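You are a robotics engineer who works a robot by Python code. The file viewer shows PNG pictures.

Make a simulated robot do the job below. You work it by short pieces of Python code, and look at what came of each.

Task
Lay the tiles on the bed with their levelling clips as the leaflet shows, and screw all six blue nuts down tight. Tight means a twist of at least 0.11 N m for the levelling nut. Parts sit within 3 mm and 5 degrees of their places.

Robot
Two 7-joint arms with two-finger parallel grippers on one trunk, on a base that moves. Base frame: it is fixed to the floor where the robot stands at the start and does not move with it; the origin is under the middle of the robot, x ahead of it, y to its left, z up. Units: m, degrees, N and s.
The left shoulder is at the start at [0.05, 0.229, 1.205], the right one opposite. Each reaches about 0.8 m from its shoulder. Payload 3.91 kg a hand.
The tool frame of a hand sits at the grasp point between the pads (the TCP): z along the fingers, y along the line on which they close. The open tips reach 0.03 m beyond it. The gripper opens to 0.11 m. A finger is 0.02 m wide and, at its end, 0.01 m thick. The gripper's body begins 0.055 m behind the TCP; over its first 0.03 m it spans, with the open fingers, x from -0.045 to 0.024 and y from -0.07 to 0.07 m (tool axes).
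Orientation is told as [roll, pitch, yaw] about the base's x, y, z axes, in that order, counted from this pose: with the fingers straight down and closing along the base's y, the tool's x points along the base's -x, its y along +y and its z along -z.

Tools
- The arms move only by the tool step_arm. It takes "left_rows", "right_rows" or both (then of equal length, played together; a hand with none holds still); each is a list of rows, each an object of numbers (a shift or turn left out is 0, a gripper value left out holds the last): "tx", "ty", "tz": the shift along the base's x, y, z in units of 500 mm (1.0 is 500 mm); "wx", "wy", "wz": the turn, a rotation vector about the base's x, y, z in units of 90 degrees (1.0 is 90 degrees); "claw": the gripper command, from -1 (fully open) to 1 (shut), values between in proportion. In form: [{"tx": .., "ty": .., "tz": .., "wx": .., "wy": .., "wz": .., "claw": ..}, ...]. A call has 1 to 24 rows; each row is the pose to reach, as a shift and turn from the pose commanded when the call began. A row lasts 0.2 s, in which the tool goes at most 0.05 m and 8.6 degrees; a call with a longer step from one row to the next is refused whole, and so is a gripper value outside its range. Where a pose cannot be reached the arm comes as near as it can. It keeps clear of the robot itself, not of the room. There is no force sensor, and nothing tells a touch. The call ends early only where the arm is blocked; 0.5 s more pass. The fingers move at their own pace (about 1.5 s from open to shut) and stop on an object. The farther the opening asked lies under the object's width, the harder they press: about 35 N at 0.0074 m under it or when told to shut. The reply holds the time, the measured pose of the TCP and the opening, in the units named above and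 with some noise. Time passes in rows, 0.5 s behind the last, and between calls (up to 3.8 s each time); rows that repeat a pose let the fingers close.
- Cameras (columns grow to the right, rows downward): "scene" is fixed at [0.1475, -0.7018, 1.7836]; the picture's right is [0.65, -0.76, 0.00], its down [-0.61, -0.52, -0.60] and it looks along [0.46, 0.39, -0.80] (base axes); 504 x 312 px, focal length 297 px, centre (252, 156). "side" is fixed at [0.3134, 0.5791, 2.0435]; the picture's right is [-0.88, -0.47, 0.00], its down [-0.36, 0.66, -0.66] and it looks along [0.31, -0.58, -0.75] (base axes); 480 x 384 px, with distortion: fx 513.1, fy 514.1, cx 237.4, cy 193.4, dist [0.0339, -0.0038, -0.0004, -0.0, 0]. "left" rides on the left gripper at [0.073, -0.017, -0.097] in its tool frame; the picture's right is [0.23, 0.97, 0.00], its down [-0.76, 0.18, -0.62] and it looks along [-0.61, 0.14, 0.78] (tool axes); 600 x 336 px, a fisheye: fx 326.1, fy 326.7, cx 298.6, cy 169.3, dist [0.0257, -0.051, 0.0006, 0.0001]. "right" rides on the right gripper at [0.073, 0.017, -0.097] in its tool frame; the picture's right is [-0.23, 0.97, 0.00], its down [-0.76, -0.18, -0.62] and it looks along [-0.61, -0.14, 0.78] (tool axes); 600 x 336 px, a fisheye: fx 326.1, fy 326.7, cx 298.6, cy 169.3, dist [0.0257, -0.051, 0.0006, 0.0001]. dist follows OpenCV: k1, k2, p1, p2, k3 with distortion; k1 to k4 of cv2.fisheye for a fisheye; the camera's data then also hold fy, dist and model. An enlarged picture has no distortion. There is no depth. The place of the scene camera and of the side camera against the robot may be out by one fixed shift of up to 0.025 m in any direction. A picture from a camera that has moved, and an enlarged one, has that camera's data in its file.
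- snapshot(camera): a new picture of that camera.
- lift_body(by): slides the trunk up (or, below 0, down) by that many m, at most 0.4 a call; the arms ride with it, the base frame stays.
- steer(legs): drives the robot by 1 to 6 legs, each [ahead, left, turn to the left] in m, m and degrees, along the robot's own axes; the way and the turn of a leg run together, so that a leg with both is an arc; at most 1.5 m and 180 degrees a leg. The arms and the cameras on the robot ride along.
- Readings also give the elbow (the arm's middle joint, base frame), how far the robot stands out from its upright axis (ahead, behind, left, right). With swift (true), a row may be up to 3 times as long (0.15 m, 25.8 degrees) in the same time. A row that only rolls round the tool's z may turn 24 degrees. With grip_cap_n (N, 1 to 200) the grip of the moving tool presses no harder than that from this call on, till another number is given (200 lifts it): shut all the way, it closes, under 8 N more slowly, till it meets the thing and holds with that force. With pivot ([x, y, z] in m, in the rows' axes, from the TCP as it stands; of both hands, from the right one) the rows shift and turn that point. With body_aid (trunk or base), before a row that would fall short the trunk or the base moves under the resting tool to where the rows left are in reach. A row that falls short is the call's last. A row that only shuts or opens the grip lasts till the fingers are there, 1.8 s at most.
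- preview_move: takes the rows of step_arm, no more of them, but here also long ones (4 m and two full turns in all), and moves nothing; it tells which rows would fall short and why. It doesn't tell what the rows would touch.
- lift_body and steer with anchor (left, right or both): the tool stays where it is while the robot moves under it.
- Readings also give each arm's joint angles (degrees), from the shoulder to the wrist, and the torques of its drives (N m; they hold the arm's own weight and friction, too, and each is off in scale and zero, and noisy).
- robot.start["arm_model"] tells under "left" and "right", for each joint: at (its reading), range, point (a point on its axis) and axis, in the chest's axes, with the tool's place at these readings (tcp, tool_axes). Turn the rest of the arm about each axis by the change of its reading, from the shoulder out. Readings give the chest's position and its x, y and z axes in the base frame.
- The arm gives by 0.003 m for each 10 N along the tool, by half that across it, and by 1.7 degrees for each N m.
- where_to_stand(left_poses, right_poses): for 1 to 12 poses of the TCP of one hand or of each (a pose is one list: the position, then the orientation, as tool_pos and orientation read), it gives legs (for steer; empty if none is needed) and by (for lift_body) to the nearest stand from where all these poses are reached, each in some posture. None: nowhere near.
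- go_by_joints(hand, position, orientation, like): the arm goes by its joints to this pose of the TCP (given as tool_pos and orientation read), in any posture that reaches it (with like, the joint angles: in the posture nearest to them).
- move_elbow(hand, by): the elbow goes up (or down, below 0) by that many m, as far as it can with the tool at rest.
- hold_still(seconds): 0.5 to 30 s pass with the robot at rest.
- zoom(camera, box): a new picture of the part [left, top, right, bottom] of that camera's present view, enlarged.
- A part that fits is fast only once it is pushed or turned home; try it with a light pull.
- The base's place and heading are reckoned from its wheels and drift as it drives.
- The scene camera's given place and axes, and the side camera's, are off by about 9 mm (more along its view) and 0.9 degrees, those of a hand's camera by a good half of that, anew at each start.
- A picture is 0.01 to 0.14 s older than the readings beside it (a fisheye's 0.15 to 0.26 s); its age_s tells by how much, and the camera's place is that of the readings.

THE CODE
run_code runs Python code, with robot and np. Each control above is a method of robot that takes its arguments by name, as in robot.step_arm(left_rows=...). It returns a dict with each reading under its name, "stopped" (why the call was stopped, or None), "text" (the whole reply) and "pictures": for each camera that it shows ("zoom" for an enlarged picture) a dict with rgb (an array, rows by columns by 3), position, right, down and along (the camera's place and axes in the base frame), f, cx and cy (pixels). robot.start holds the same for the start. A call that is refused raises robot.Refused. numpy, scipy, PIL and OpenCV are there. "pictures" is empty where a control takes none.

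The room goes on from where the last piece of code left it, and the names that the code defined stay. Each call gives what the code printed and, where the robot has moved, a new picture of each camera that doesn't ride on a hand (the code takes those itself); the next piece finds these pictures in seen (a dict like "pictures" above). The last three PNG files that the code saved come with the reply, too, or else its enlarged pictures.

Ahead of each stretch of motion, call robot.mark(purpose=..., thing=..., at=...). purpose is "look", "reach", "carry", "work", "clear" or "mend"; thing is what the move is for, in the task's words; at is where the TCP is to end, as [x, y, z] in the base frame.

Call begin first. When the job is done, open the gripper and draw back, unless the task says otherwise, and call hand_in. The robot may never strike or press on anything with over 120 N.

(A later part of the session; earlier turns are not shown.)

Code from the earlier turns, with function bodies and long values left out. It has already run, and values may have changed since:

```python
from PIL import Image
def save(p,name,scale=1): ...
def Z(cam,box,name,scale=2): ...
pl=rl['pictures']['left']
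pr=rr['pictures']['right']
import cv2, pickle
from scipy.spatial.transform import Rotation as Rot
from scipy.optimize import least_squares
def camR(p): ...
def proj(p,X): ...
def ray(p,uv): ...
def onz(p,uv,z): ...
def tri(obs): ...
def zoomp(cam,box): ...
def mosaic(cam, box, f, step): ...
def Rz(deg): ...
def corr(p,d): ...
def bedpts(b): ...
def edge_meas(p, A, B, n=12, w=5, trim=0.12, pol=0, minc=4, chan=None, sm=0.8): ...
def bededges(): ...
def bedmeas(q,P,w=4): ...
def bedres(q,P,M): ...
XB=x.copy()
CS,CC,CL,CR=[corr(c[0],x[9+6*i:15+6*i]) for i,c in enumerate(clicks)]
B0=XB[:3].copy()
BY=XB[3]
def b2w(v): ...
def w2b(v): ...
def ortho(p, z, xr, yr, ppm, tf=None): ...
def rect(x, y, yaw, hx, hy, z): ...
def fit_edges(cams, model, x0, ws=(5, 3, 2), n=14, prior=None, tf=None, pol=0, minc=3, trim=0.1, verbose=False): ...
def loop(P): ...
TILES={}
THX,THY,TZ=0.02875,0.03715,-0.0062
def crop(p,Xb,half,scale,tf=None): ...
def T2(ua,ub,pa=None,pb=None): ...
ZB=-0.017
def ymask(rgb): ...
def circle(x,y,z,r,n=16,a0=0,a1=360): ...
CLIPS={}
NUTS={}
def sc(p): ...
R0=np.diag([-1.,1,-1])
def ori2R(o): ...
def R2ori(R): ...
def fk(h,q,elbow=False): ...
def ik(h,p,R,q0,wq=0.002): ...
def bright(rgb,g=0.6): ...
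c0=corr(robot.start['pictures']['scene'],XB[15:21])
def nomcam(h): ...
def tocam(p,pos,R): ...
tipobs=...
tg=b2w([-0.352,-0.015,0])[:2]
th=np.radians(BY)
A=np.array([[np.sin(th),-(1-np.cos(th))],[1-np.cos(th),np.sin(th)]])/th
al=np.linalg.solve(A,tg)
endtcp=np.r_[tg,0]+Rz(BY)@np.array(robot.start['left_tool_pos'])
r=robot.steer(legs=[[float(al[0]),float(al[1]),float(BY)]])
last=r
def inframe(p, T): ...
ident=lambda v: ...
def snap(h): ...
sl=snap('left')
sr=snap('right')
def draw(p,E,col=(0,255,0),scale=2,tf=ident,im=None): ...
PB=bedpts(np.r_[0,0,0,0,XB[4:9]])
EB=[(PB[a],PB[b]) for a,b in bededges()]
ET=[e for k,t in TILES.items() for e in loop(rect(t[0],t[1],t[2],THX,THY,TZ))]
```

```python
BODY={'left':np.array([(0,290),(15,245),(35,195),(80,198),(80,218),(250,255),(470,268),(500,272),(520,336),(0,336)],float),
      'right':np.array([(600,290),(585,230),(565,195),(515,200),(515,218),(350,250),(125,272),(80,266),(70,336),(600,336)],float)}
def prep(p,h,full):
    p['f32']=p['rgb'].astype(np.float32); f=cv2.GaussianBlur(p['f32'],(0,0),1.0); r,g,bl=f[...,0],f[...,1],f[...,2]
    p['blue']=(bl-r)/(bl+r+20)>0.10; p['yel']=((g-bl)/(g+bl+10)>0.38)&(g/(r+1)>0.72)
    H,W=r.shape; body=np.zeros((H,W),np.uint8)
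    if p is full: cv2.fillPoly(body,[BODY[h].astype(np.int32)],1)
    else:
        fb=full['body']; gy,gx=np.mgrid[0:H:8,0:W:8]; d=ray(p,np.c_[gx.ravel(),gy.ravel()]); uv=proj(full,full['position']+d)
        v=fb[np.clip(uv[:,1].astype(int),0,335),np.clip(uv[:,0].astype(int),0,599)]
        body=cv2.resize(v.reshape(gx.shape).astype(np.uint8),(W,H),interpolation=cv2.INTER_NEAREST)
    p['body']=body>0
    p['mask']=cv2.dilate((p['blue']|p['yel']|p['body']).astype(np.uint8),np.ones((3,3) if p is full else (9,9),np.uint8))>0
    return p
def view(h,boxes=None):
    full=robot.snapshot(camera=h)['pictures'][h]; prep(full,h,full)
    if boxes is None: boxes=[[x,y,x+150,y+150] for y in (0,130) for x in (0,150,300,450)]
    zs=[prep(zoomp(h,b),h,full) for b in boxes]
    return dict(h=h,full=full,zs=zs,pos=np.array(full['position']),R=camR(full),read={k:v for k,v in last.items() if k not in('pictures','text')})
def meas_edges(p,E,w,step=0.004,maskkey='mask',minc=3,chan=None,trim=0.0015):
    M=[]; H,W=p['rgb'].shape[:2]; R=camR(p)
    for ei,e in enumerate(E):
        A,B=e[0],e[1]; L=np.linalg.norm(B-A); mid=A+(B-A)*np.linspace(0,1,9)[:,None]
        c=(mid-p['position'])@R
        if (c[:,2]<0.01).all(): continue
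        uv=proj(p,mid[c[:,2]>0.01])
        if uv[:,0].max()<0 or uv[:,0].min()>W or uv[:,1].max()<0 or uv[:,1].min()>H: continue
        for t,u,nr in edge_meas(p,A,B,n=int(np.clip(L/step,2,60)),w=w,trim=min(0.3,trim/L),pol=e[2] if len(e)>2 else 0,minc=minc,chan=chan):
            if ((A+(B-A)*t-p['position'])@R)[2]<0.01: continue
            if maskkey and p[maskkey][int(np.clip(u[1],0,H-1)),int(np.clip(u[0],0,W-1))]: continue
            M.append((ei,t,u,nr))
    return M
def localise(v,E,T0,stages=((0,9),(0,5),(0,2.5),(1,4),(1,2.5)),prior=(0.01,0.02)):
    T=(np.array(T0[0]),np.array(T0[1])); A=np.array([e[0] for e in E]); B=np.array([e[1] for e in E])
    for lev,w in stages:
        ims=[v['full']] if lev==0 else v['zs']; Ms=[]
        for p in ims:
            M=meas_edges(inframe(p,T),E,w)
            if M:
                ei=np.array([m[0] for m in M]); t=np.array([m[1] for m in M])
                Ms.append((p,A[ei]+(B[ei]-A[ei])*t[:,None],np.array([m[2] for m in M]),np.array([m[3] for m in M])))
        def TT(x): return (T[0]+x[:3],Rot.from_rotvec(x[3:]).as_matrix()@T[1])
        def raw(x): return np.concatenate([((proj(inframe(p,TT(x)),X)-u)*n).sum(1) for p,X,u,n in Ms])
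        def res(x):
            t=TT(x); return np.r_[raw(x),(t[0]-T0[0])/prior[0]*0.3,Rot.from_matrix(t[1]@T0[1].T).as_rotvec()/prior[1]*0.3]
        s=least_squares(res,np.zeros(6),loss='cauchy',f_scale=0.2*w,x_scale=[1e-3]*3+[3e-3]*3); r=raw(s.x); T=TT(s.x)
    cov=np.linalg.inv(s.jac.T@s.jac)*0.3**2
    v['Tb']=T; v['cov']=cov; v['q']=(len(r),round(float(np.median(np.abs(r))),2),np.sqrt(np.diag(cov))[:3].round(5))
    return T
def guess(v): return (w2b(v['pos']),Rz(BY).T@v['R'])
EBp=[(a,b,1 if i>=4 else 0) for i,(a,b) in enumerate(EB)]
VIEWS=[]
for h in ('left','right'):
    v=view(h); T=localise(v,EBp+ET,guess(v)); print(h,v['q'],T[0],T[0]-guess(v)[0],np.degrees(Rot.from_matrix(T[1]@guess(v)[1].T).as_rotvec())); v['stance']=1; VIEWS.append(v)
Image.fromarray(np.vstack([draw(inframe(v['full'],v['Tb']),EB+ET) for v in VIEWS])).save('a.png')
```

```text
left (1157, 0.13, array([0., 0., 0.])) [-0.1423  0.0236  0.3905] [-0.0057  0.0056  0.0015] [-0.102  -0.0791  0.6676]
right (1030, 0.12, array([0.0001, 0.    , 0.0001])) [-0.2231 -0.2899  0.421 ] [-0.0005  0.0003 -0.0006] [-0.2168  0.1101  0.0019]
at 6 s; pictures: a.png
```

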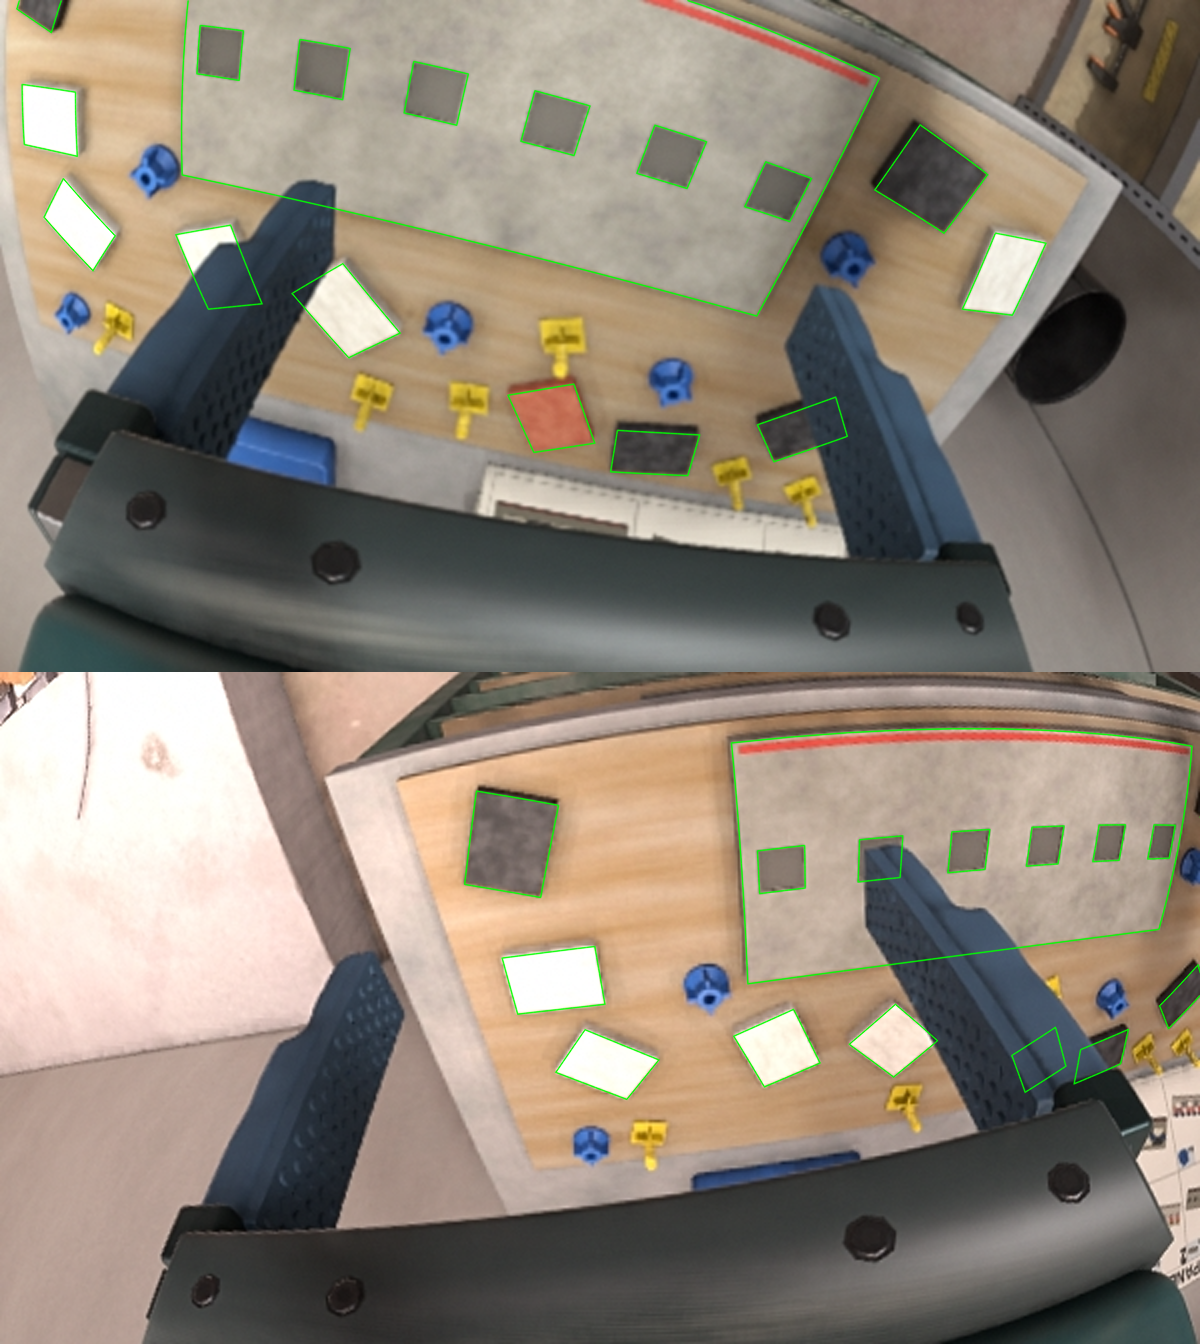

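```python
def tobed(p): return inframe(p,(w2b(p['position']),Rz(BY).T@camR(p)))
CSb,CCb,CLb,CRb=tobed(CS),tobed(CC),tobed(CL),tobed(CR)
st={k:v for k,v in robot.start.items() if k not in('pictures','text')}
VIEWS=[dict(h='left',pos=np.array(pl['position']),R=camR(pl),Tb=(CLb['position'],camR(CLb)),stance=0,read=st,cov=np.eye(6)*1e-7),dict(h='right',pos=np.array(pr['position']),R=camR(pr),Tb=(CRb['position'],camR(CRb)),stance=0,read=st,cov=np.eye(6)*1e-7)]+VIEWS
STANCE=1
def fl(v): return [float(x) for x in v]
c=np.array(last['chest position'])*[1,1,0]
e=c+Rz(25)@(np.array(last['right_tool_pos'])-c)
robot.mark(purpose='reach',thing='levelling clips on the right',at=fl(e))
last=robot.steer(legs=[[0,0,25]]); print(last['text']); STANCE=2
```

```text
time_s: 8.2
left_tool_pos: [0.5508, -0.0485, 1.2098]
left_orientation: [-0.1, -0.1, 12.9]
left_width: 0.11
left_joint angles: [115.6, 16.2, -82.0, 99.6, -62.9, 99.8, -92.4]
left_joint torques: [11.5, 1.13, 5.55, -3.12, -0.08, 0.02, -0.17]
left_elbow: [0.455, 0.2291, 1.338]
right_tool_pos: [0.5238, -0.4014, 1.2406]
right_orientation: [0.1, 0.1, 12.8]
right_width: 0.1099
right_joint angles: [21.4, 117.3, 15.6, 124.6, -45.9, 103.4, -141.5]
right_joint torques: [3.45, 6.67, 3.49, -3.7, -0.05, 0.0, 0.0]
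right_elbow: [0.3328, -0.6171, 1.3497]
trunk travel left (down, up): [-0.425, 0.078]
robot x, y, heading: [0.2062, -0.1247, 12.9]
stands out: [0.401, 0.295, 0.35, 0.577]
chest position: [0.2065, -0.1312, 1.2049]
chest axes: [[0.9751, 0.2217, 0.0001], [-0.2217, 0.9751, 0.0003], [-0.0001, -0.0003, 1.0]]
at 8 s; pictures: scene, side
```

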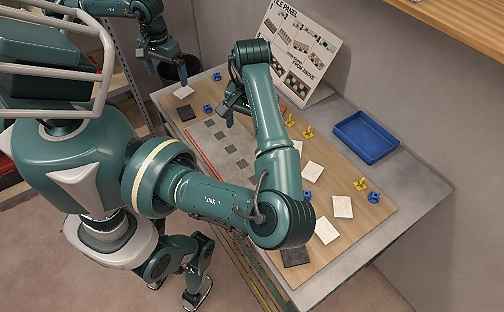

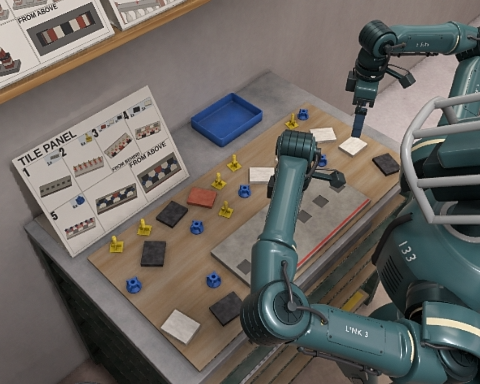

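```python
for h in ('left','right'):
    v=view(h); T=localise(v,EBp+ET,guess(v)); print(h,v['q'],T[0],T[0]-guess(v)[0],np.degrees(Rot.from_matrix(T[1]@guess(v)[1].T).as_rotvec())); v['stance']=STANCE; VIEWS.append(v)
for v in VIEWS:
    h=v['h']; Rt=ori2R(v['read'][h+'_orientation']); pt=np.array(v['read'][h+'_tool_pos'])
    print(h,Rt.T@(v['pos']-pt),(Rt.T@v['R'])[:,2],(Rt.T@v['R'])[:,0])
# motion library
def pose_b(p,yaw,tilt=(0,0)):
    # bed-frame pose -> base frame; tilt: rotation vector (deg) about bed x,y
    return b2w(p), Rz(BY)@Rot.from_rotvec(np.radians([tilt[0],tilt[1],0])).as_matrix()@Rz(yaw)@R0
def claw_of(w): return float(np.clip(1-w/0.055,-1,1))
def make_path(P0,wps,vmax=0.2,amax=0.55,v0=0.035,vend=0.025,wmax=40,blend=0.03):
    # wps: list of (pos,R); returns poses every 0.2 s along a rounded path, and the waypoint progress
    pts=[np.array(P0[0])]+[np.array(w[0]) for w in wps]; Rs=[P0[1]]+[w[1] for w in wps]; n=len(wps)
    rv=[Rot.from_matrix(Rs[i+1]@Rs[i].T).as_rotvec() for i in range(n)]
    L=[max(np.linalg.norm(pts[i+1]-pts[i]),np.degrees(np.linalg.norm(rv[i]))*vmax/wmax,1e-5) for i in range(n)]
    U=np.r_[0,np.cumsum(L)]; u=np.linspace(0,U[-1],max(40,int(U[-1]/0.001)))
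    def at(s):
        i=min(n-1,np.searchsorted(U,s,side='right')-1); f=(s-U[i])/L[i]
        return pts[i]+(pts[i+1]-pts[i])*f, Rot.from_rotvec(rv[i]*f).as_matrix()@Rs[i]
    PP=[];RR=[]
    for s in u:
        p,R=at(s)
        for i in range(1,n):
            b=min(wps[i-1][2] if len(wps[i-1])>2 else blend,0.49*L[i-1],0.49*L[i])
            if b>0 and abs(s-U[i])<b:
                t=(s-U[i]+b)/(2*b); (pa,Ra),(pb,Rb)=at(U[i]-b),at(U[i]+b)
                p=(1-t)**2*pa+2*t*(1-t)*pts[i]+t*t*pb
                R=Rot.from_rotvec((1-t)**2*Rot.from_matrix(Ra@Rs[i].T).as_rotvec()+t*t*Rot.from_matrix(Rb@Rs[i].T).as_rotvec()).as_matrix()@Rs[i]
        PP.append(p);RR.append(R)
    PP=np.array(PP); RR=Rot.from_matrix(np.array(RR)); d=np.linalg.norm(np.diff(PP,axis=0),axis=1); a=np.degrees((RR[1:]*RR[:-1].inv()).magnitude())
    S=np.r_[0,np.cumsum(d)]; sm=(S[1:]+S[:-1])/2
    v=np.minimum(vmax,np.minimum(np.sqrt(v0**2+2*amax*sm),np.sqrt(vend**2+2*amax*0.6*(S[-1]-sm))))
    T=np.r_[0,np.cumsum(np.maximum(np.maximum(d/v,a/wmax),1e-9))]; N=max(1,int(np.ceil(T[-1]/0.2-0.02))); ts=np.arange(1,N+1)*T[-1]/N
    idx=np.interp(ts,T,np.arange(len(u))); from scipy.spatial.transform import Slerp
    Rr=Slerp(np.arange(len(u)),RR)(idx).as_matrix()
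    return [(np.array([np.interp(i,np.arange(len(u)),PP[:,k]) for k in range(3)]),Rr[j]) for j,i in enumerate(idx)], np.interp(np.interp(idx,np.arange(len(u)),u),U,np.arange(n+1))
def torows(P0,poses,claws):
    rows=[]
    for (p,R),c in zip(poses,claws):
        t=(p-P0[0])/0.5; w=np.degrees(Rot.from_matrix(R@P0[1].T).as_rotvec())/90
        row=dict(tx=float(t[0]),ty=float(t[1]),tz=float(t[2]),wx=float(w[0]),wy=float(w[1]),wz=float(w[2]))
        if c is not None: row['claw']=float(c)
        rows.append(row)
    return rows
CMD={}
def sync(h): 
    o=last[h+'_orientation']; CMD[h]=(np.array(last[h+'_tool_pos']),ori2R(o))
for h in ('left','right'): sync(h)
c=CLIPS['C5']
poses,pr_=make_path(CMD['right'],[pose_b([c[0]-0.02,c[1],0.14],-40),pose_b([c[0],c[1],0.08],-40)])
print(len(poses)); print(robot.preview_move(right_rows=torows(CMD['right'],poses,[None]*len(poses)))['text'])
```

```text
left (682, 0.14, array([0.0001, 0.0001, 0.0001])) [-0.1716  0.1402  0.3904] [-0.0054  0.0012  0.0018] [ 0.0343 -0.2657  0.5046]
right (1207, 0.12, array([0.0001, 0.    , 0.    ])) [-0.1097 -0.177   0.4214] [ 0.0014 -0.0009 -0.0009] [-0.257   0.0724 -0.1742]
left [ 0.0727 -0.0163 -0.0986] [-0.6073  0.1396  0.7821] [0.2274 0.9738 0.0028]
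right [ 0.0724  0.0174 -0.0969] [-0.6079 -0.1401  0.7816] [-0.2258  0.9742 -0.001 ]
left [ 0.073  -0.0175 -0.0985] [-0.6085  0.1428  0.7806] [ 0.2275  0.9738 -0.0008]
right [ 0.0725  0.0169 -0.0968] [-0.6074 -0.1441  0.7812] [-0.2303  0.9731  0.0005]
left [ 0.0745 -0.0169 -0.096 ] [-0.6037  0.1414  0.7846] [ 0.2268  0.9739 -0.001 ]
right [ 0.0736  0.0187 -0.0986] [-0.6072 -0.1437  0.7814] [-0.2272  0.9738  0.0025]
14
every row is in reach
at 8 s; pictures: scene, side, 153_zoom.png, 154_zoom.png, 155_zoom.png
```

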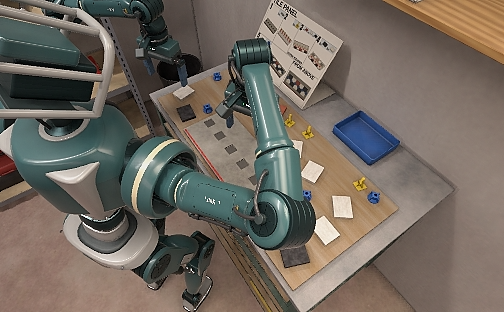

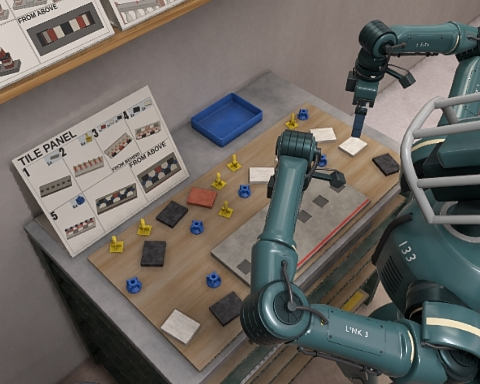

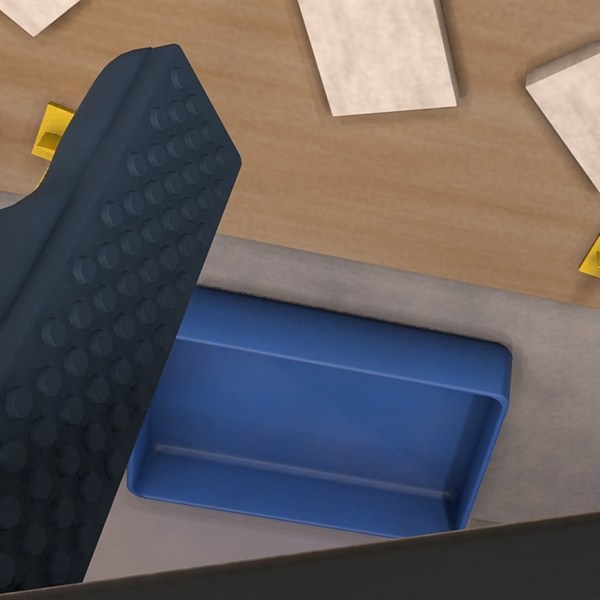

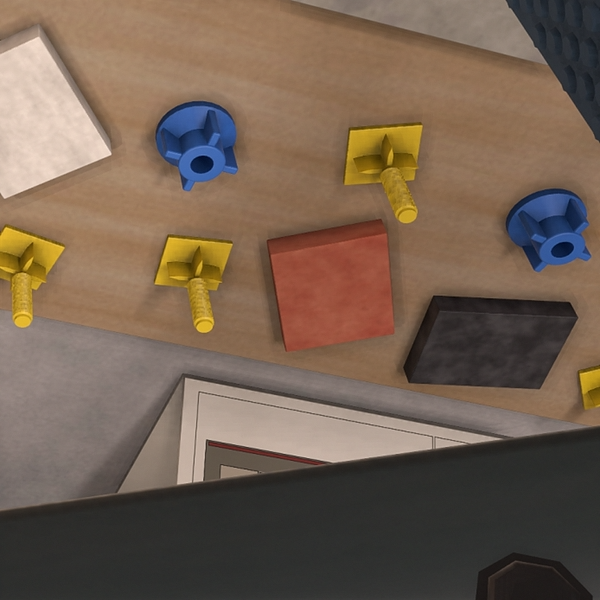

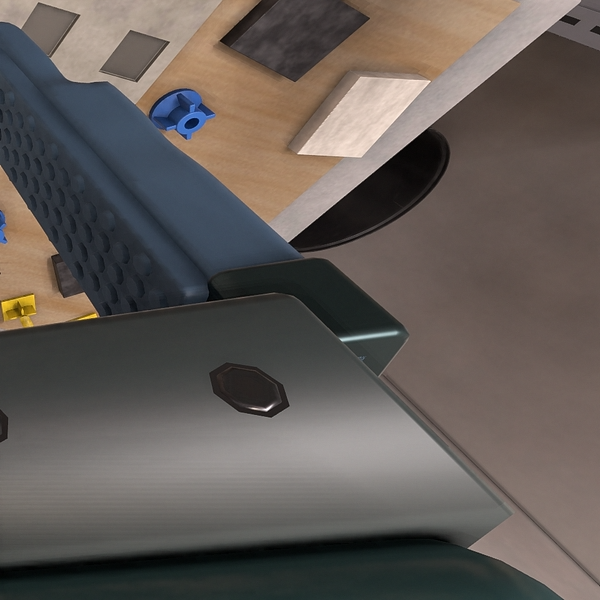

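```python
def _mk(sy):
    al=np.array([-0.6072,sy*0.142,0.7817]); al/=np.linalg.norm(al); r=np.array([sy*0.2277,0.9737,0]); r-=al*(r@al); r/=np.linalg.norm(r)
    return np.array([0.073,-sy*0.017,-0.097]),np.c_[r,np.cross(al,r),al]
NOM={'left':_mk(1),'right':_mk(-1)}
def tool_of(v):
    p,R=NOM[v['h']]; Rt=v['R']@R.T; return v['pos']-Rt@p,Rt
for v in VIEWS[-2:]: CMD[v['h']]=tool_of(v); print(CMD[v['h']][0],R2ori(CMD[v['h']][1]))
WID={'left':0.11,'right':0.11}
LOG=[]
def brief(h):
    return f"t={last['time_s']} {h} err={(1000*(np.array(last[h+'_tool_pos'])-CMD[h][0])).round(1)} w={last[h+'_width']} q={last[h+'_joint angles']} t7={last[h+'_joint torques'][6]} chest={last['chest position'][2]}"
def run(plans,quiet=False,**kw):
    # plans: {hand:(poses,widths)}
    global last
    N=max(len(p[0]) for p in plans.values())
    plans={h:(list(p)+[p[-1]]*(N-len(p)),list(w)+[w[-1]]*(N-len(w))) for h,(p,w) in plans.items()}
    k=0
    while k<N:
        n=min(24,N-k); args={h+'_rows':torows(CMD[h],p[k:k+n],[None if x is None else claw_of(x) for x in w[k:k+n]]) for h,(p,w) in plans.items()}
        last=robot.step_arm(**args,**kw)
        for h,(p,w) in plans.items():
            CMD[h]=p[k+n-1]
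            ws=[x for x in w[k:k+n] if x is not None]
            if ws: WID[h]=ws[-1]
            LOG.append((h,CMD[h],{k_:v for k_,v in last.items() if k_ not in('pictures','text')}))
        if last['stopped'] or 'short' in last['text']:
            print(last['text']); raise RuntimeError('stopped')
        k+=n
    if not quiet:
        for h in plans: print(brief(h))
def mark(purpose,thing,p): robot.mark(purpose=purpose,thing=thing,at=fl(p))
c=CLIPS['C5']
poses,pr_=make_path(CMD['right'],[pose_b([c[0]-0.02,c[1],0.14],-40),pose_b([c[0],c[1],0.08],-40)])
mark('reach','levelling clip',b2w([c[0],c[1],0.035]))
run({'right':(poses,[0.034]*len(poses))})
v=view('right'); v['stance']=STANCE; v['cmd']=CMD['right']
print(tool_of(v)[0]-CMD['right'][0],np.degrees(Rot.from_matrix(tool_of(v)[1]@CMD['right'][1].T).as_rotvec()))
Image.fromarray(draw(inframe(v['full'],guess(v)),EB+ET)).save('a.png')
```

```text
[ 0.549  -0.0489  1.2085] [-0.1031  0.1681 12.8471]
[ 0.5229 -0.4001  1.2423] [-0.0437  0.1057 12.8288]
t=11.4 right err=[ 2.  -1.  -1.9] w=0.0343 q=[-61.0, 120.7, 21.7, 47.6, -48.7, 71.5, -138.8] t7=0.01 chest=1.205
[ 0.0012 -0.0013 -0.0015] [-0.1596  0.1832  0.0236]
at 11 s; pictures: scene, side, a.png
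```

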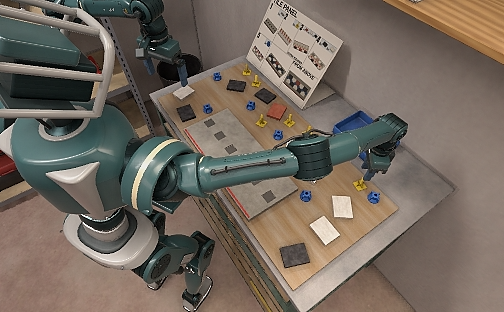

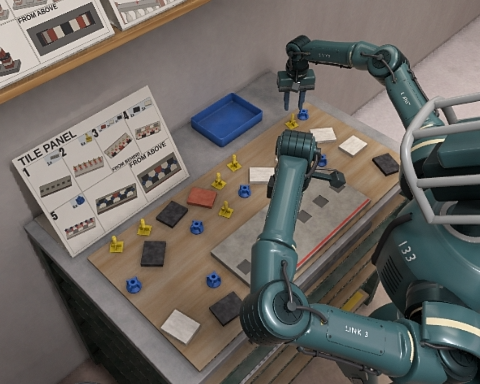

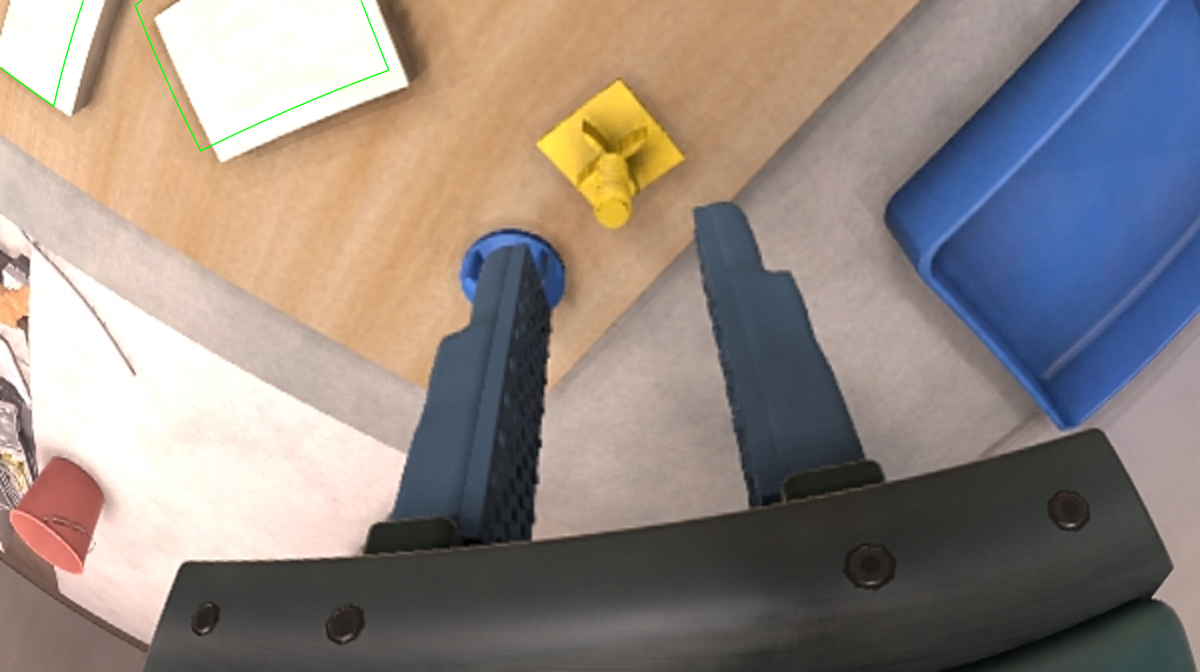

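```python
def ychan(p):
    if 'ych' not in p:
        f=p['f32']; y=(f[...,1]-f[...,2])/(f[...,1]+f[...,2]+10)*200; p['ych']=np.repeat(y[...,None],3,2).astype(np.float32)
        p['mask2']=cv2.dilate((p['blue']|p['body']).astype(np.uint8),np.ones((7,7),np.uint8))>0
    return p
CH=0.0169; CT=0.002; CTOP=0.0462; CR_=0.005
def clip_edges(pos,R,cam,stem=True,ch=None):
    # pos: centre of the foot's underside; silhouette edges as seen from cam
    ch=ch or CH; E=[]; c=R.T@(cam-pos)
    for (A,B),(A2,B2) in zip(loop(rect(0,0,0,ch,ch,CT)),loop(rect(0,0,0,ch,ch,0))):
        n=(A+B)/2*[1,1,0]; n/=np.linalg.norm(n); e=(A2,B2) if (c-A)@n>0 else (A,B)
        E.append((pos+R@e[0],pos+R@e[1],-1,'y'))
    return E
_me=meas_edges
def meas_edges(p,E,w,**kw):
    iy=[i for i,e in enumerate(E) if len(e)>3 and e[3]=='y']; io=[i for i in range(len(E)) if i not in iy]
    M=[(io[m[0]],)+m[1:] for m in _me(p,[E[i] for i in io],w,**kw)]
    if iy:
        q=dict(ychan(p)); q['f32']=q['ych']; kw2=dict(kw); kw2.update(maskkey='mask2',minc=6,step=0.002)
        M+=[(iy[m[0]],)+m[1:] for m in _me(q,[E[i] for i in iy],w,**kw2)]
    return M
for p in [v['full']]+v['zs']: ychan(p)
# board outline from the fixed cameras
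def boardE(x): return loop(np.array([[x[0],x[2],ZB],[x[0],x[3],ZB],[x[1],x[3],ZB],[x[1],x[2],ZB]]))
xb,n,r=fit_edges([CSb,CCb],lambda x:boardE(x)[2:3],[-0.1,0.32,0.447,-0.447],ws=(8,4,2),n=60,tf=ident,prior=lambda x:[x[0]+0.1,x[2]-0.447,x[3]+0.447]); print(xb,n,r)
EBOARD=[(np.array([xb[1],-0.44,ZB]),np.array([xb[1],0.44,ZB]))]
g=guess(v); c=CLIPS['C5']
E=EBp+ET+clip_edges(np.array([c[0],c[1],ZB]),Rz(c[2]),g[0])
T=localise(v,E,g,stages=((0,12),(0,8),(0,4),(0,2.5),(1,5),(1,3))); print(v['q'],T[0],T[0]-g[0],np.degrees(Rot.from_matrix(T[1]@g[1].T).as_rotvec()))
zc=zoomp('right',[255,30,365,140]); zf=zoomp('right',[230,80,380,230])
Image.fromarray(draw(inframe(v['full'],T),E+EBOARD)).save('a.png')
Image.fromarray(np.hstack([draw(inframe(zc,T),E,scale=1.25),cv2.resize(bright(zf['rgb']),None,fx=1.25,fy=1.25,interpolation=cv2.INTER_CUBIC)])).save('b.png')
```

```text
Traceback (most recent call last):
  File "code27", line 26, in <module>
    xb,n,r=fit_edges([CSb,CCb],lambda x:boardE(x)[2:3],[-0.1,0.32,0.447,-0.447],ws=(8,4,2),n=60,tf=ident,prior=lambda x:[x[0]+0.1,x[2]-0.447,x[3]+0.447]); print(xb,n,r)
           ~~~~~~~~~^^^^^^^^^^^^^^^^^^^^^^^^^^^^^^^^^^^^^^^^^^^^^^^^^^^^^^^^^^^^^^^^^^^^^^^^^^^^^^^^^^^^^^^^^^^^^^^^^^^^^^^^^^^^^^^^^^^^^^^^^^^^^^^^^^^^^
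  File "code10", line 25, in fit_edges
    x=least_squares(res,x,loss='cauchy',f_scale=0.25*w,x_scale='jac').x
      ~~~~~~~~~~~~~^^^^^^^^^^^^^^^^^^^^^^^^^^^^^^^^^^^^^^^^^^^^^^^^^^
  File "code10", line 24, in res
    r=raw(x); return np.r_[r,prior(x) if prior else []]
  File "code10", line 18, in raw
    E=model(x); A=tf(np.array([e[0] for e in E]))[ei]; B=tf(np.array([e[1] for e in E]))[ei]; X=A+(B-A)*tt[:,None]; r=np.zeros(len(M))
                  ~~~~~~~~~~~~~~~~~~~~~~~~~~~~~~~^^^^
IndexError: arrays used as indices must be of integer (or boolean) type
at 11 s; pictures: none, as the robot has not moved
```

```python
print(onz(CSb,np.array([(25,584),(814,27),(1204,252),(428,988)])/0.6,ZB))
x0=onz(CSb,np.array([(25,584),(814,27)])/0.6,ZB)[:,0].mean()
def boardE(x): return [(np.array([x[0]-x[1],-0.44,ZB]),np.array([x[0]+x[1],0.44,ZB]))]
xb,n,r=fit_edges([CSb,CCb],boardE,[x0,0],ws=(6,4,2),n=60,tf=ident); print(xb,n,r)
EBOARD=boardE(xb)
g=guess(v); c=CLIPS['C5']
E=EBp+ET+clip_edges(np.array([c[0],c[1],ZB]),Rz(c[2]),g[0])
T=localise(v,E,g,stages=((0,12),(0,8),(0,4),(0,2.5),(1,5),(1,3))); print(v['q'],T[0],T[0]-g[0],np.degrees(Rot.from_matrix(T[1]@g[1].T).as_rotvec()))
zc=zoomp('right',[255,30,365,140]); zf=zoomp('right',[230,80,380,230])
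Image.fromarray(draw(inframe(v['full'],T),E+EBOARD)).save('a.png')
Image.fromarray(np.hstack([draw(inframe(zc,T),E,scale=1.25),cv2.resize(bright(zf['rgb']),None,fx=1.25,fy=1.25,interpolation=cv2.INTER_CUBIC)])).save('b.png')
```

```text
[[ 0.3266  0.4572 -0.017 ]
 [ 0.324  -0.4525 -0.017 ]
 [-0.1092 -0.4495 -0.017 ]
 [-0.1081  0.4571 -0.017 ]]
[0.3265 0.    ] 120 0.15605664027536242
(168, 0.09, array([0.0001, 0.0001, 0.0001])) [ 0.2351 -0.2655  0.179 ] [-0.006   0.0013  0.0036] [ 0.2336  0.3237 -0.3438]
at 11 s; pictures: a.png, b.png
```

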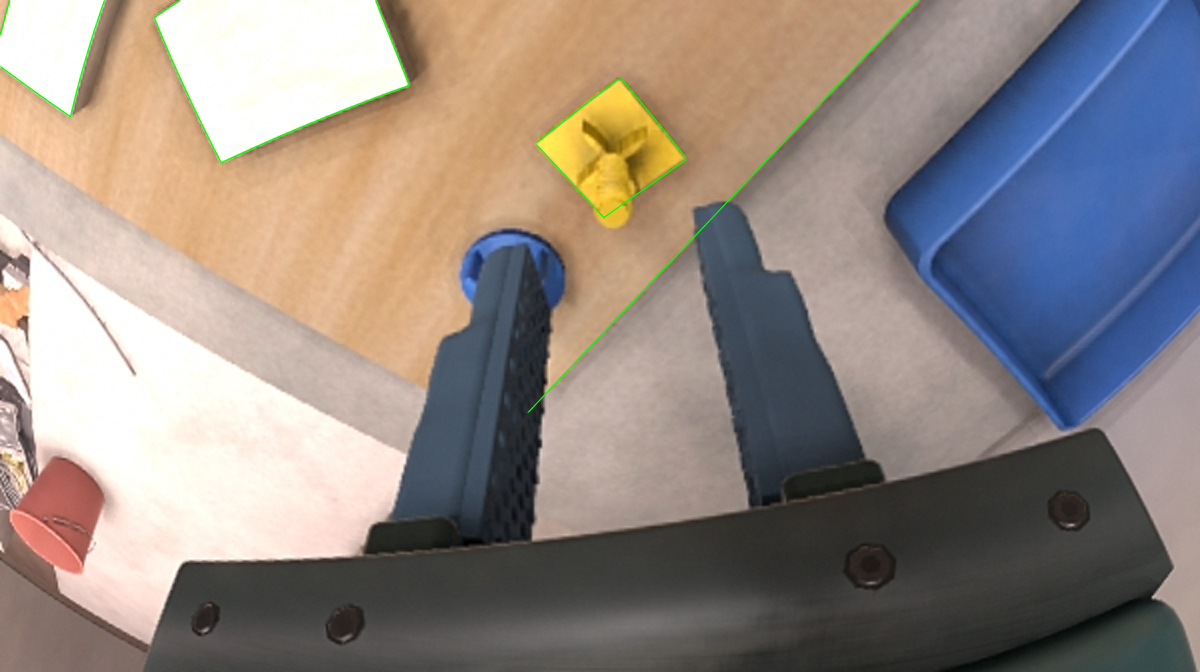

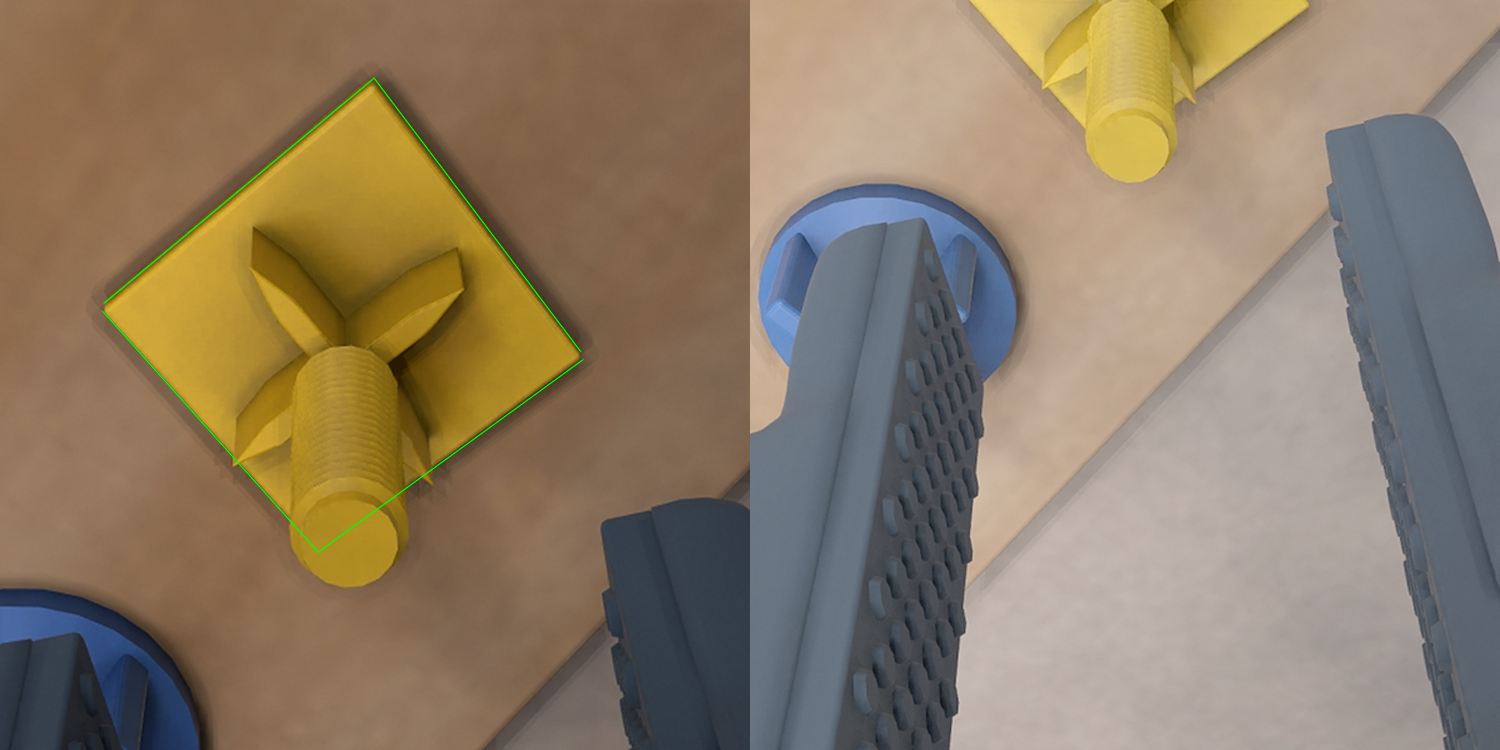

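```python
VIEWS.append(v)
TIPS=[(h,p,np.array(u)/1.25,sx,sy,0.11) for h in tipobs for p,u,sx,sy in tipobs[h]]
TIPS+=[('right',zf,np.array((174,217))/1.25,1,-1,0.0342),('right',zf,np.array((575,133))/1.25,1,1,0.0342)]
def mount(h,d): return NOM[h][0]+d[:3],Rot.from_rotvec(d[3:]).as_matrix()@NOM[h][1]
def calib(x0=None,verbose=True,fix_scale=False):
    ns=max(v['stance'] for v in VIEWS)+1
    def unpack(x): return dict(left=x[0:6],right=x[6:12],s=x[12],z=x[13],delta=x[14],hw=x[15],xc=x[16],st=x[17:].reshape(-1,3))
    def res(x,split=False):
        u=unpack(x); out=[]; rv=[]; rt=[]
        for v in VIEWS:
            pt,Rt=tool_of(v); pm,Rm=mount(v['h'],u[v['h']]); s=u['st'][v['stance']]
            pw=np.array([s[0],s[1],u['z']])+u['s']*Rz(s[2])@v['Tb'][0]; Rw=Rz(s[2])@v['Tb'][1]
            e=np.r_[pt+Rt@pm-pw,Rot.from_matrix(Rt@Rm@Rw.T).as_rotvec()]
            C=v['cov']*9+np.diag([0.0004**2]*3+[np.radians(0.06)**2]*3)
            out+=list(np.linalg.solve(np.linalg.cholesky(C),e)); rv.append(np.r_[e[:3]*1000,np.degrees(e[3:])])
        for h,p,uv,sx,sy,w in TIPS:
            e=proj(inframe(p,mount(h,u[h])),[u['xc']+sx*u['hw'],sy*(w/2+u['delta']),0.03])[0]-uv; out+=list(e/2); rt.append(e)
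        for h in ('left','right'): out+=list(u[h][:3]/0.004)+list(u[h][3:]/np.radians(0.4))
        out+=[(u['s']-1)/(1e-6 if fix_scale else 0.02),(u['delta']-0.0005)/0.001,u['xc']/0.002]
        return (rv,rt) if split else np.array(out)
    if x0 is None: x0=np.r_[np.zeros(12),1,B0[2],0.0005,0.01,0]
    while len(x0)<17+3*ns: x0=np.r_[x0,B0[0],B0[1],BY]
    S=least_squares(res,x0,x_scale='jac',loss='soft_l1',f_scale=2); u=unpack(S.x); sd=unpack(np.sqrt(np.diag(np.linalg.inv(S.jac.T@S.jac))))
    if verbose:
        for k in u: print(k,np.round(u[k],4).tolist(),'+-',np.round(sd[k],4).tolist())
        rv,rt=res(S.x,True); print(np.array(rv)[-12:].round(2)); print(np.array(rt).round(1).tolist())
    return S.x,u
XC,U=calib()
```

```text
left [0.0041, 0.0035, 0.0033, 0.0016, -0.002, -0.007] +- [0.0007, 0.0002, 0.0005, 0.0007, 0.0008, 0.0011]
right [0.0009, -0.0037, 0.0053, 0.0031, 0.0029, 0.0046] +- [0.0006, 0.0002, 0.0005, 0.0006, 0.0007, 0.001]
s 1.0089 +- 0.0011
z 0.9086 +- 0.0008
delta 0.0008 +- 0.0002
hw 0.0097 +- 0.0001
xc -0.0008 +- 0.0007
st [[0.605, -0.2612, -15.9118], [0.6054, -0.2644, -16.2485], [0.6042, -0.2626, -16.0494]] +- [[0.0012, 0.0009, 0.0772], [0.0009, 0.0004, 0.0632], [0.0007, 0.0003, 0.0592]]
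[[-0.92 -0.23  0.17 -0.04 -0.08  0.01]
 [ 0.92  0.23  0.04  0.06 -0.02 -0.03]
 [-0.37 -0.3   0.27  0.01 -0.04 -0.01]
 [ 0.42  0.28  0.1   0.04  0.04 -0.01]
 [ 0.24 -0.17 -0.05 -0.02  0.14 -0.04]
 [-0.37  0.3   0.45  0.01 -0.02 -0.03]
 [ 0.07  0.55 -1.9  -0.28 -0.    0.14]]
[[-1.1, -0.9], [0.0, -0.9], [0.8, -0.2], [-0.9, 1.6], [-0.1, 0.2], [1.5, -0.5], [0.6, 1.2], [-0.4, -1.3], [0.8, 0.0], [-0.3, -0.0]]
at 11 s; pictures: none, as the robot has not moved
```

```python
S_=1.009
for k in CLIPS: CLIPS[k]=np.array([CLIPS[k][0]*S_,CLIPS[k][1]*S_,CLIPS[k][2]])
for k in TILES: TILES[k]=np.array([TILES[k][0]*S_,TILES[k][1]*S_,TILES[k][2]])
for k in NUTS: NUTS[k]=np.array([NUTS[k][0]*S_,NUTS[k][1]*S_,NUTS[k][2]])
THX*=S_;THY*=S_;TZ*=S_;ZB*=S_;CH=0.017;CTOP*=S_
BEDP=XB[4:9]*S_; PITCH=BEDP[3]; PH=BEDP[4]; print(BEDP,THX,THY,TZ,ZB)
PB=bedpts(np.r_[0,0,0,0,BEDP]); EB=[(PB[a],PB[b]) for a,b in bededges()]; EBp=[(a,b,1 if i>=4 else 0) for i,(a,b) in enumerate(EB)]
EBOARD=[(a*S_,b*S_) for a,b in EBOARD]
for cam in (CSb,CCb,CLb,CRb): cam['position']=cam['position']*S_
for v in VIEWS: v['Tb']=(v['Tb'][0]*S_,v['Tb'][1])
def pocket(i): return np.array([0,(2.5-i)*PITCH,0])
XC[12]=1
def recal(verbose=False):
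    global XC,U,B0,BY,MOUNT
    XC,U=calib(XC,verbose); s=U['st'][STANCE]; B0=np.array([s[0],s[1],U['z']]); BY=s[2]
    MOUNT={h:mount(h,U[h]) for h in ('left','right')}
recal(); print(U['s'],B0,BY)
def tool_b(v):
    pm,Rm=MOUNT[v['h']]; Rt=v['Tb'][1]@Rm.T; return v['Tb'][0]-Rt@pm,Rt
def guess(v):
    pt,Rt=tool_of(v); pm,Rm=MOUNT[v['h']]; return w2b(pt+Rt@pm),Rz(BY).T@Rt@Rm
OFF={h:(np.zeros(3),np.eye(3)) for h in ('left','right')}
def setoff(v):
    p,R=tool_b(v); h=v['h']; OFF[h]=(CMD[h][0]-b2w(p),CMD[h][1]@(Rz(BY)@R).T)
    print(h,'tool in bed',p.round(4),R2ori(R).round(2),'off',(OFF[h][0]*1000).round(1),np.degrees(Rot.from_matrix(OFF[h][1]).as_rotvec()).round(2))
def P(h,p,yaw,tilt=(0,0),bl=None):
    a,R=pose_b(p,yaw,tilt); o=(a+OFF[h][0],OFF[h][1]@R); return o if bl is None else o+(bl,)
setoff(VIEWS[-1]); print(CLIPS['C5'])
```

```text
[0.2256 0.1002 0.1002 0.0782 0.0177] 0.02900875 0.03748435 -0.006255799999999999 -0.017152999999999998
0.999896271081753 [ 0.6042 -0.2626  0.9086] -16.049885128578993
right tool in bed [ 0.2849 -0.3255  0.0886] [ -0.09   0.2  -40.05] off [-1.   1.5 -0.1] [-0.12 -0.19  0.11]
[  0.2869  -0.329  -14.3234]
at 11 s; pictures: none, as the robot has not moved
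```

```python
def go(h,wps,w=None,close=None,quiet=False,kw={},**pk):
    poses,pr_=make_path(CMD[h],wps,**pk); ws=[w(x) if callable(w) else w for x in pr_]
    if close is not None: poses.append(poses[-1]); ws.append(close)
    run({h:(poses,ws)},quiet=quiet,**kw)
h='right'; c=CLIPS['C5']; ZGC=0.035
mark('reach','levelling clip',b2w([c[0],c[1],ZGC]))
go(h,[P(h,[c[0],c[1],0.068],-40),P(h,[c[0],c[1],ZGC],-40)],close=0.0)
ONB={k:True for k in list(TILES)+list(CLIPS)}
PLACED={}
def scene_edges(cam,skip=()):
    E=list(EBp)+list(EBOARD)
    for k,t in TILES.items():
        if ONB[k] and k not in skip: E+=loop(rect(t[0],t[1],t[2],THX,THY,TZ))
    for k,c in CLIPS.items():
        if ONB[k] and k not in skip: E+=clip_edges(np.array([c[0],c[1],ZB]),Rz(c[2]),cam)
    return E
def look(h,skip=(),boxes=None,add=True,stages=((0,6),(0,3),(1,5),(1,3)),off=True):
    v=view(h,boxes); v['stance']=STANCE; v['cmd']=CMD[h]; g=guess(v)
    for p in [v['full']]+v['zs']: ychan(p)
    v['E']=scene_edges(g[0],skip); T=localise(v,v['E'],g,stages=stages,prior=(0.002,0.004))
    print('loc',v['q'],'vs guess',(1000*(T[0]-g[0])).round(1),np.degrees(Rot.from_matrix(T[1]@g[1].T).as_rotvec()).round(2))
    if add: VIEWS.append({k:x for k,x in v.items() if k not in('full','zs','E')})
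    if off: setoff(v)
    return v
v=look(h,skip=('C5',))
zc=zoomp('right',[230,50,380,200])
Image.fromarray(draw(inframe(v['full'],v['Tb']),v['E'])).save('a.png')
Image.fromarray(draw(inframe(zc,v['Tb']),clip_edges(np.array([c[0],c[1],ZB]),Rz(c[2]),v['Tb'][0]),scale=1.5)).save('b.png')
```

```text
time_s: 12.5
left_tool_pos: [0.5509, -0.048, 1.2099]
left_orientation: [-0.1, -0.1, 12.9]
left_width: 0.11
left_joint angles: [115.5, 16.2, -82.1, 99.7, -63.0, 99.7, -92.3]
left_joint torques: [11.33, 1.1, 5.95, -2.84, -0.02, -0.13, -0.02]
left_elbow: [0.4548, 0.232, 1.34]
right_tool_pos: [0.7895, -0.6563, 0.9508]
right_orientation: [0.0, -0.1, -55.9]
right_width: 0.0343
right_joint angles: [-67.0, 129.6, 0.6, 44.8, -20.7, 62.0, -149.0]
right_joint torques: [12.03, 4.84, 1.41, -4.81, -0.09, -0.03, -0.03]
right_elbow: [0.5455, -0.5336, 1.2638]
right hand out of reach, approached as far as the arm can: row 3 (row 3: joint 1 at its end (1 is at the shoulder); short by 0.009 m and 0.0 degrees)
right joints allow a turn about the tool's z of: [320.0, -20.0]
trunk travel left (down, up): [-0.425, 0.078]
robot x, y, heading: [0.2062, -0.1247, 12.9]
stands out: [0.512, 0.295, 0.35, 0.689]
chest position: [0.206, -0.1299, 1.2057]
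chest axes: [[0.975, 0.2221, 0.0], [-0.2221, 0.975, 0.0], [0.0, 0.0, 1.0]]
Traceback (most recent call last):
  File "code31", line 8, in <module>
    go(h,[P(h,[c[0],c[1],0.068],-40),P(h,[c[0],c[1],ZGC],-40)],close=0.0)
    ~~^^^^^^^^^^^^^^^^^^^^^^^^^^^^^^^^^^^^^^^^^^^^^^^^^^^^^^^^^^^^^^^^^^^
  File "code31", line 5, in go
    run({h:(poses,ws)},quiet=quiet,**kw)
    ~~~^^^^^^^^^^^^^^^^^^^^^^^^^^^^^^^^^
  File "code26", line 28, in run
    print(last['text']); raise RuntimeError('stopped')
                         ^^^^^^^^^^^^^^^^^^^^^^^^^^^^^
RuntimeError: stopped
at 13 s; pictures: scene, side
```

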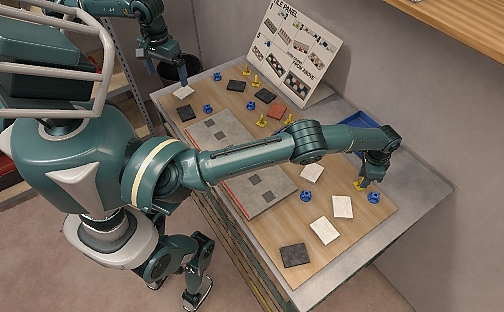

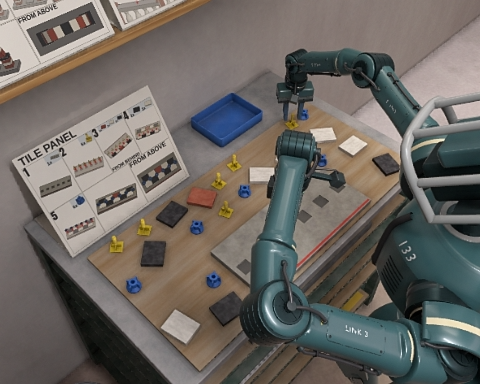

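```python
ONB={k:True for k in list(TILES)+list(CLIPS)}
def scene_edges(cam,skip=()):
    E=list(EBp)+list(EBOARD)
    for k,t in TILES.items():
        if ONB[k] and k not in skip: E+=loop(rect(t[0],t[1],t[2],THX,THY,TZ))
    for k,c in CLIPS.items():
        if ONB[k] and k not in skip: E+=clip_edges(np.array([c[0],c[1],ZB]),Rz(c[2]),cam)
    return E
def look(h,skip=(),boxes=None,add=True,stages=((0,6),(0,3),(1,5),(1,3)),off=True):
    v=view(h,boxes); v['stance']=STANCE; v['cmd']=CMD[h]; g=guess(v)
    for p in [v['full']]+v['zs']: ychan(p)
    v['E']=scene_edges(g[0],skip); T=localise(v,v['E'],g,stages=stages,prior=(0.002,0.004))
    print('loc',v['q'],'vs guess',(1000*(T[0]-g[0])).round(1),np.degrees(Rot.from_matrix(T[1]@g[1].T).as_rotvec()).round(2))
    if add: VIEWS.append({k:x for k,x in v.items() if k not in('full','zs','E')})
    if off: setoff(v)
    return v
v=look(h,off=False); p,R=tool_b(v); print(p,R2ori(R),p[:2]-CLIPS['C5'][:2],tool_of(v)[0],CMD[h][0])
zc=zoomp('right',[230,50,380,200])
Image.fromarray(draw(inframe(v['full'],v['Tb']),v['E'])).save('a.png')
Image.fromarray(draw(inframe(zc,v['Tb']),clip_edges(np.array([c[0],c[1],ZB]),Rz(c[2]),v['Tb'][0]),scale=1.5)).save('b.png')
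```

```text
loc (180, 0.21, array([0.0001, 0.0001, 0.    ])) vs guess [-1.3 -1.  -0.9] [-0.17 -0.09  0.  ]
[ 0.2868 -0.3273  0.0411] [ -0.1229  -0.2207 -39.9697] [-0.0001  0.0017] [ 0.7908 -0.6556  0.9503] [ 0.7879 -0.6566  0.9435]
at 13 s; pictures: a.png, b.png
```

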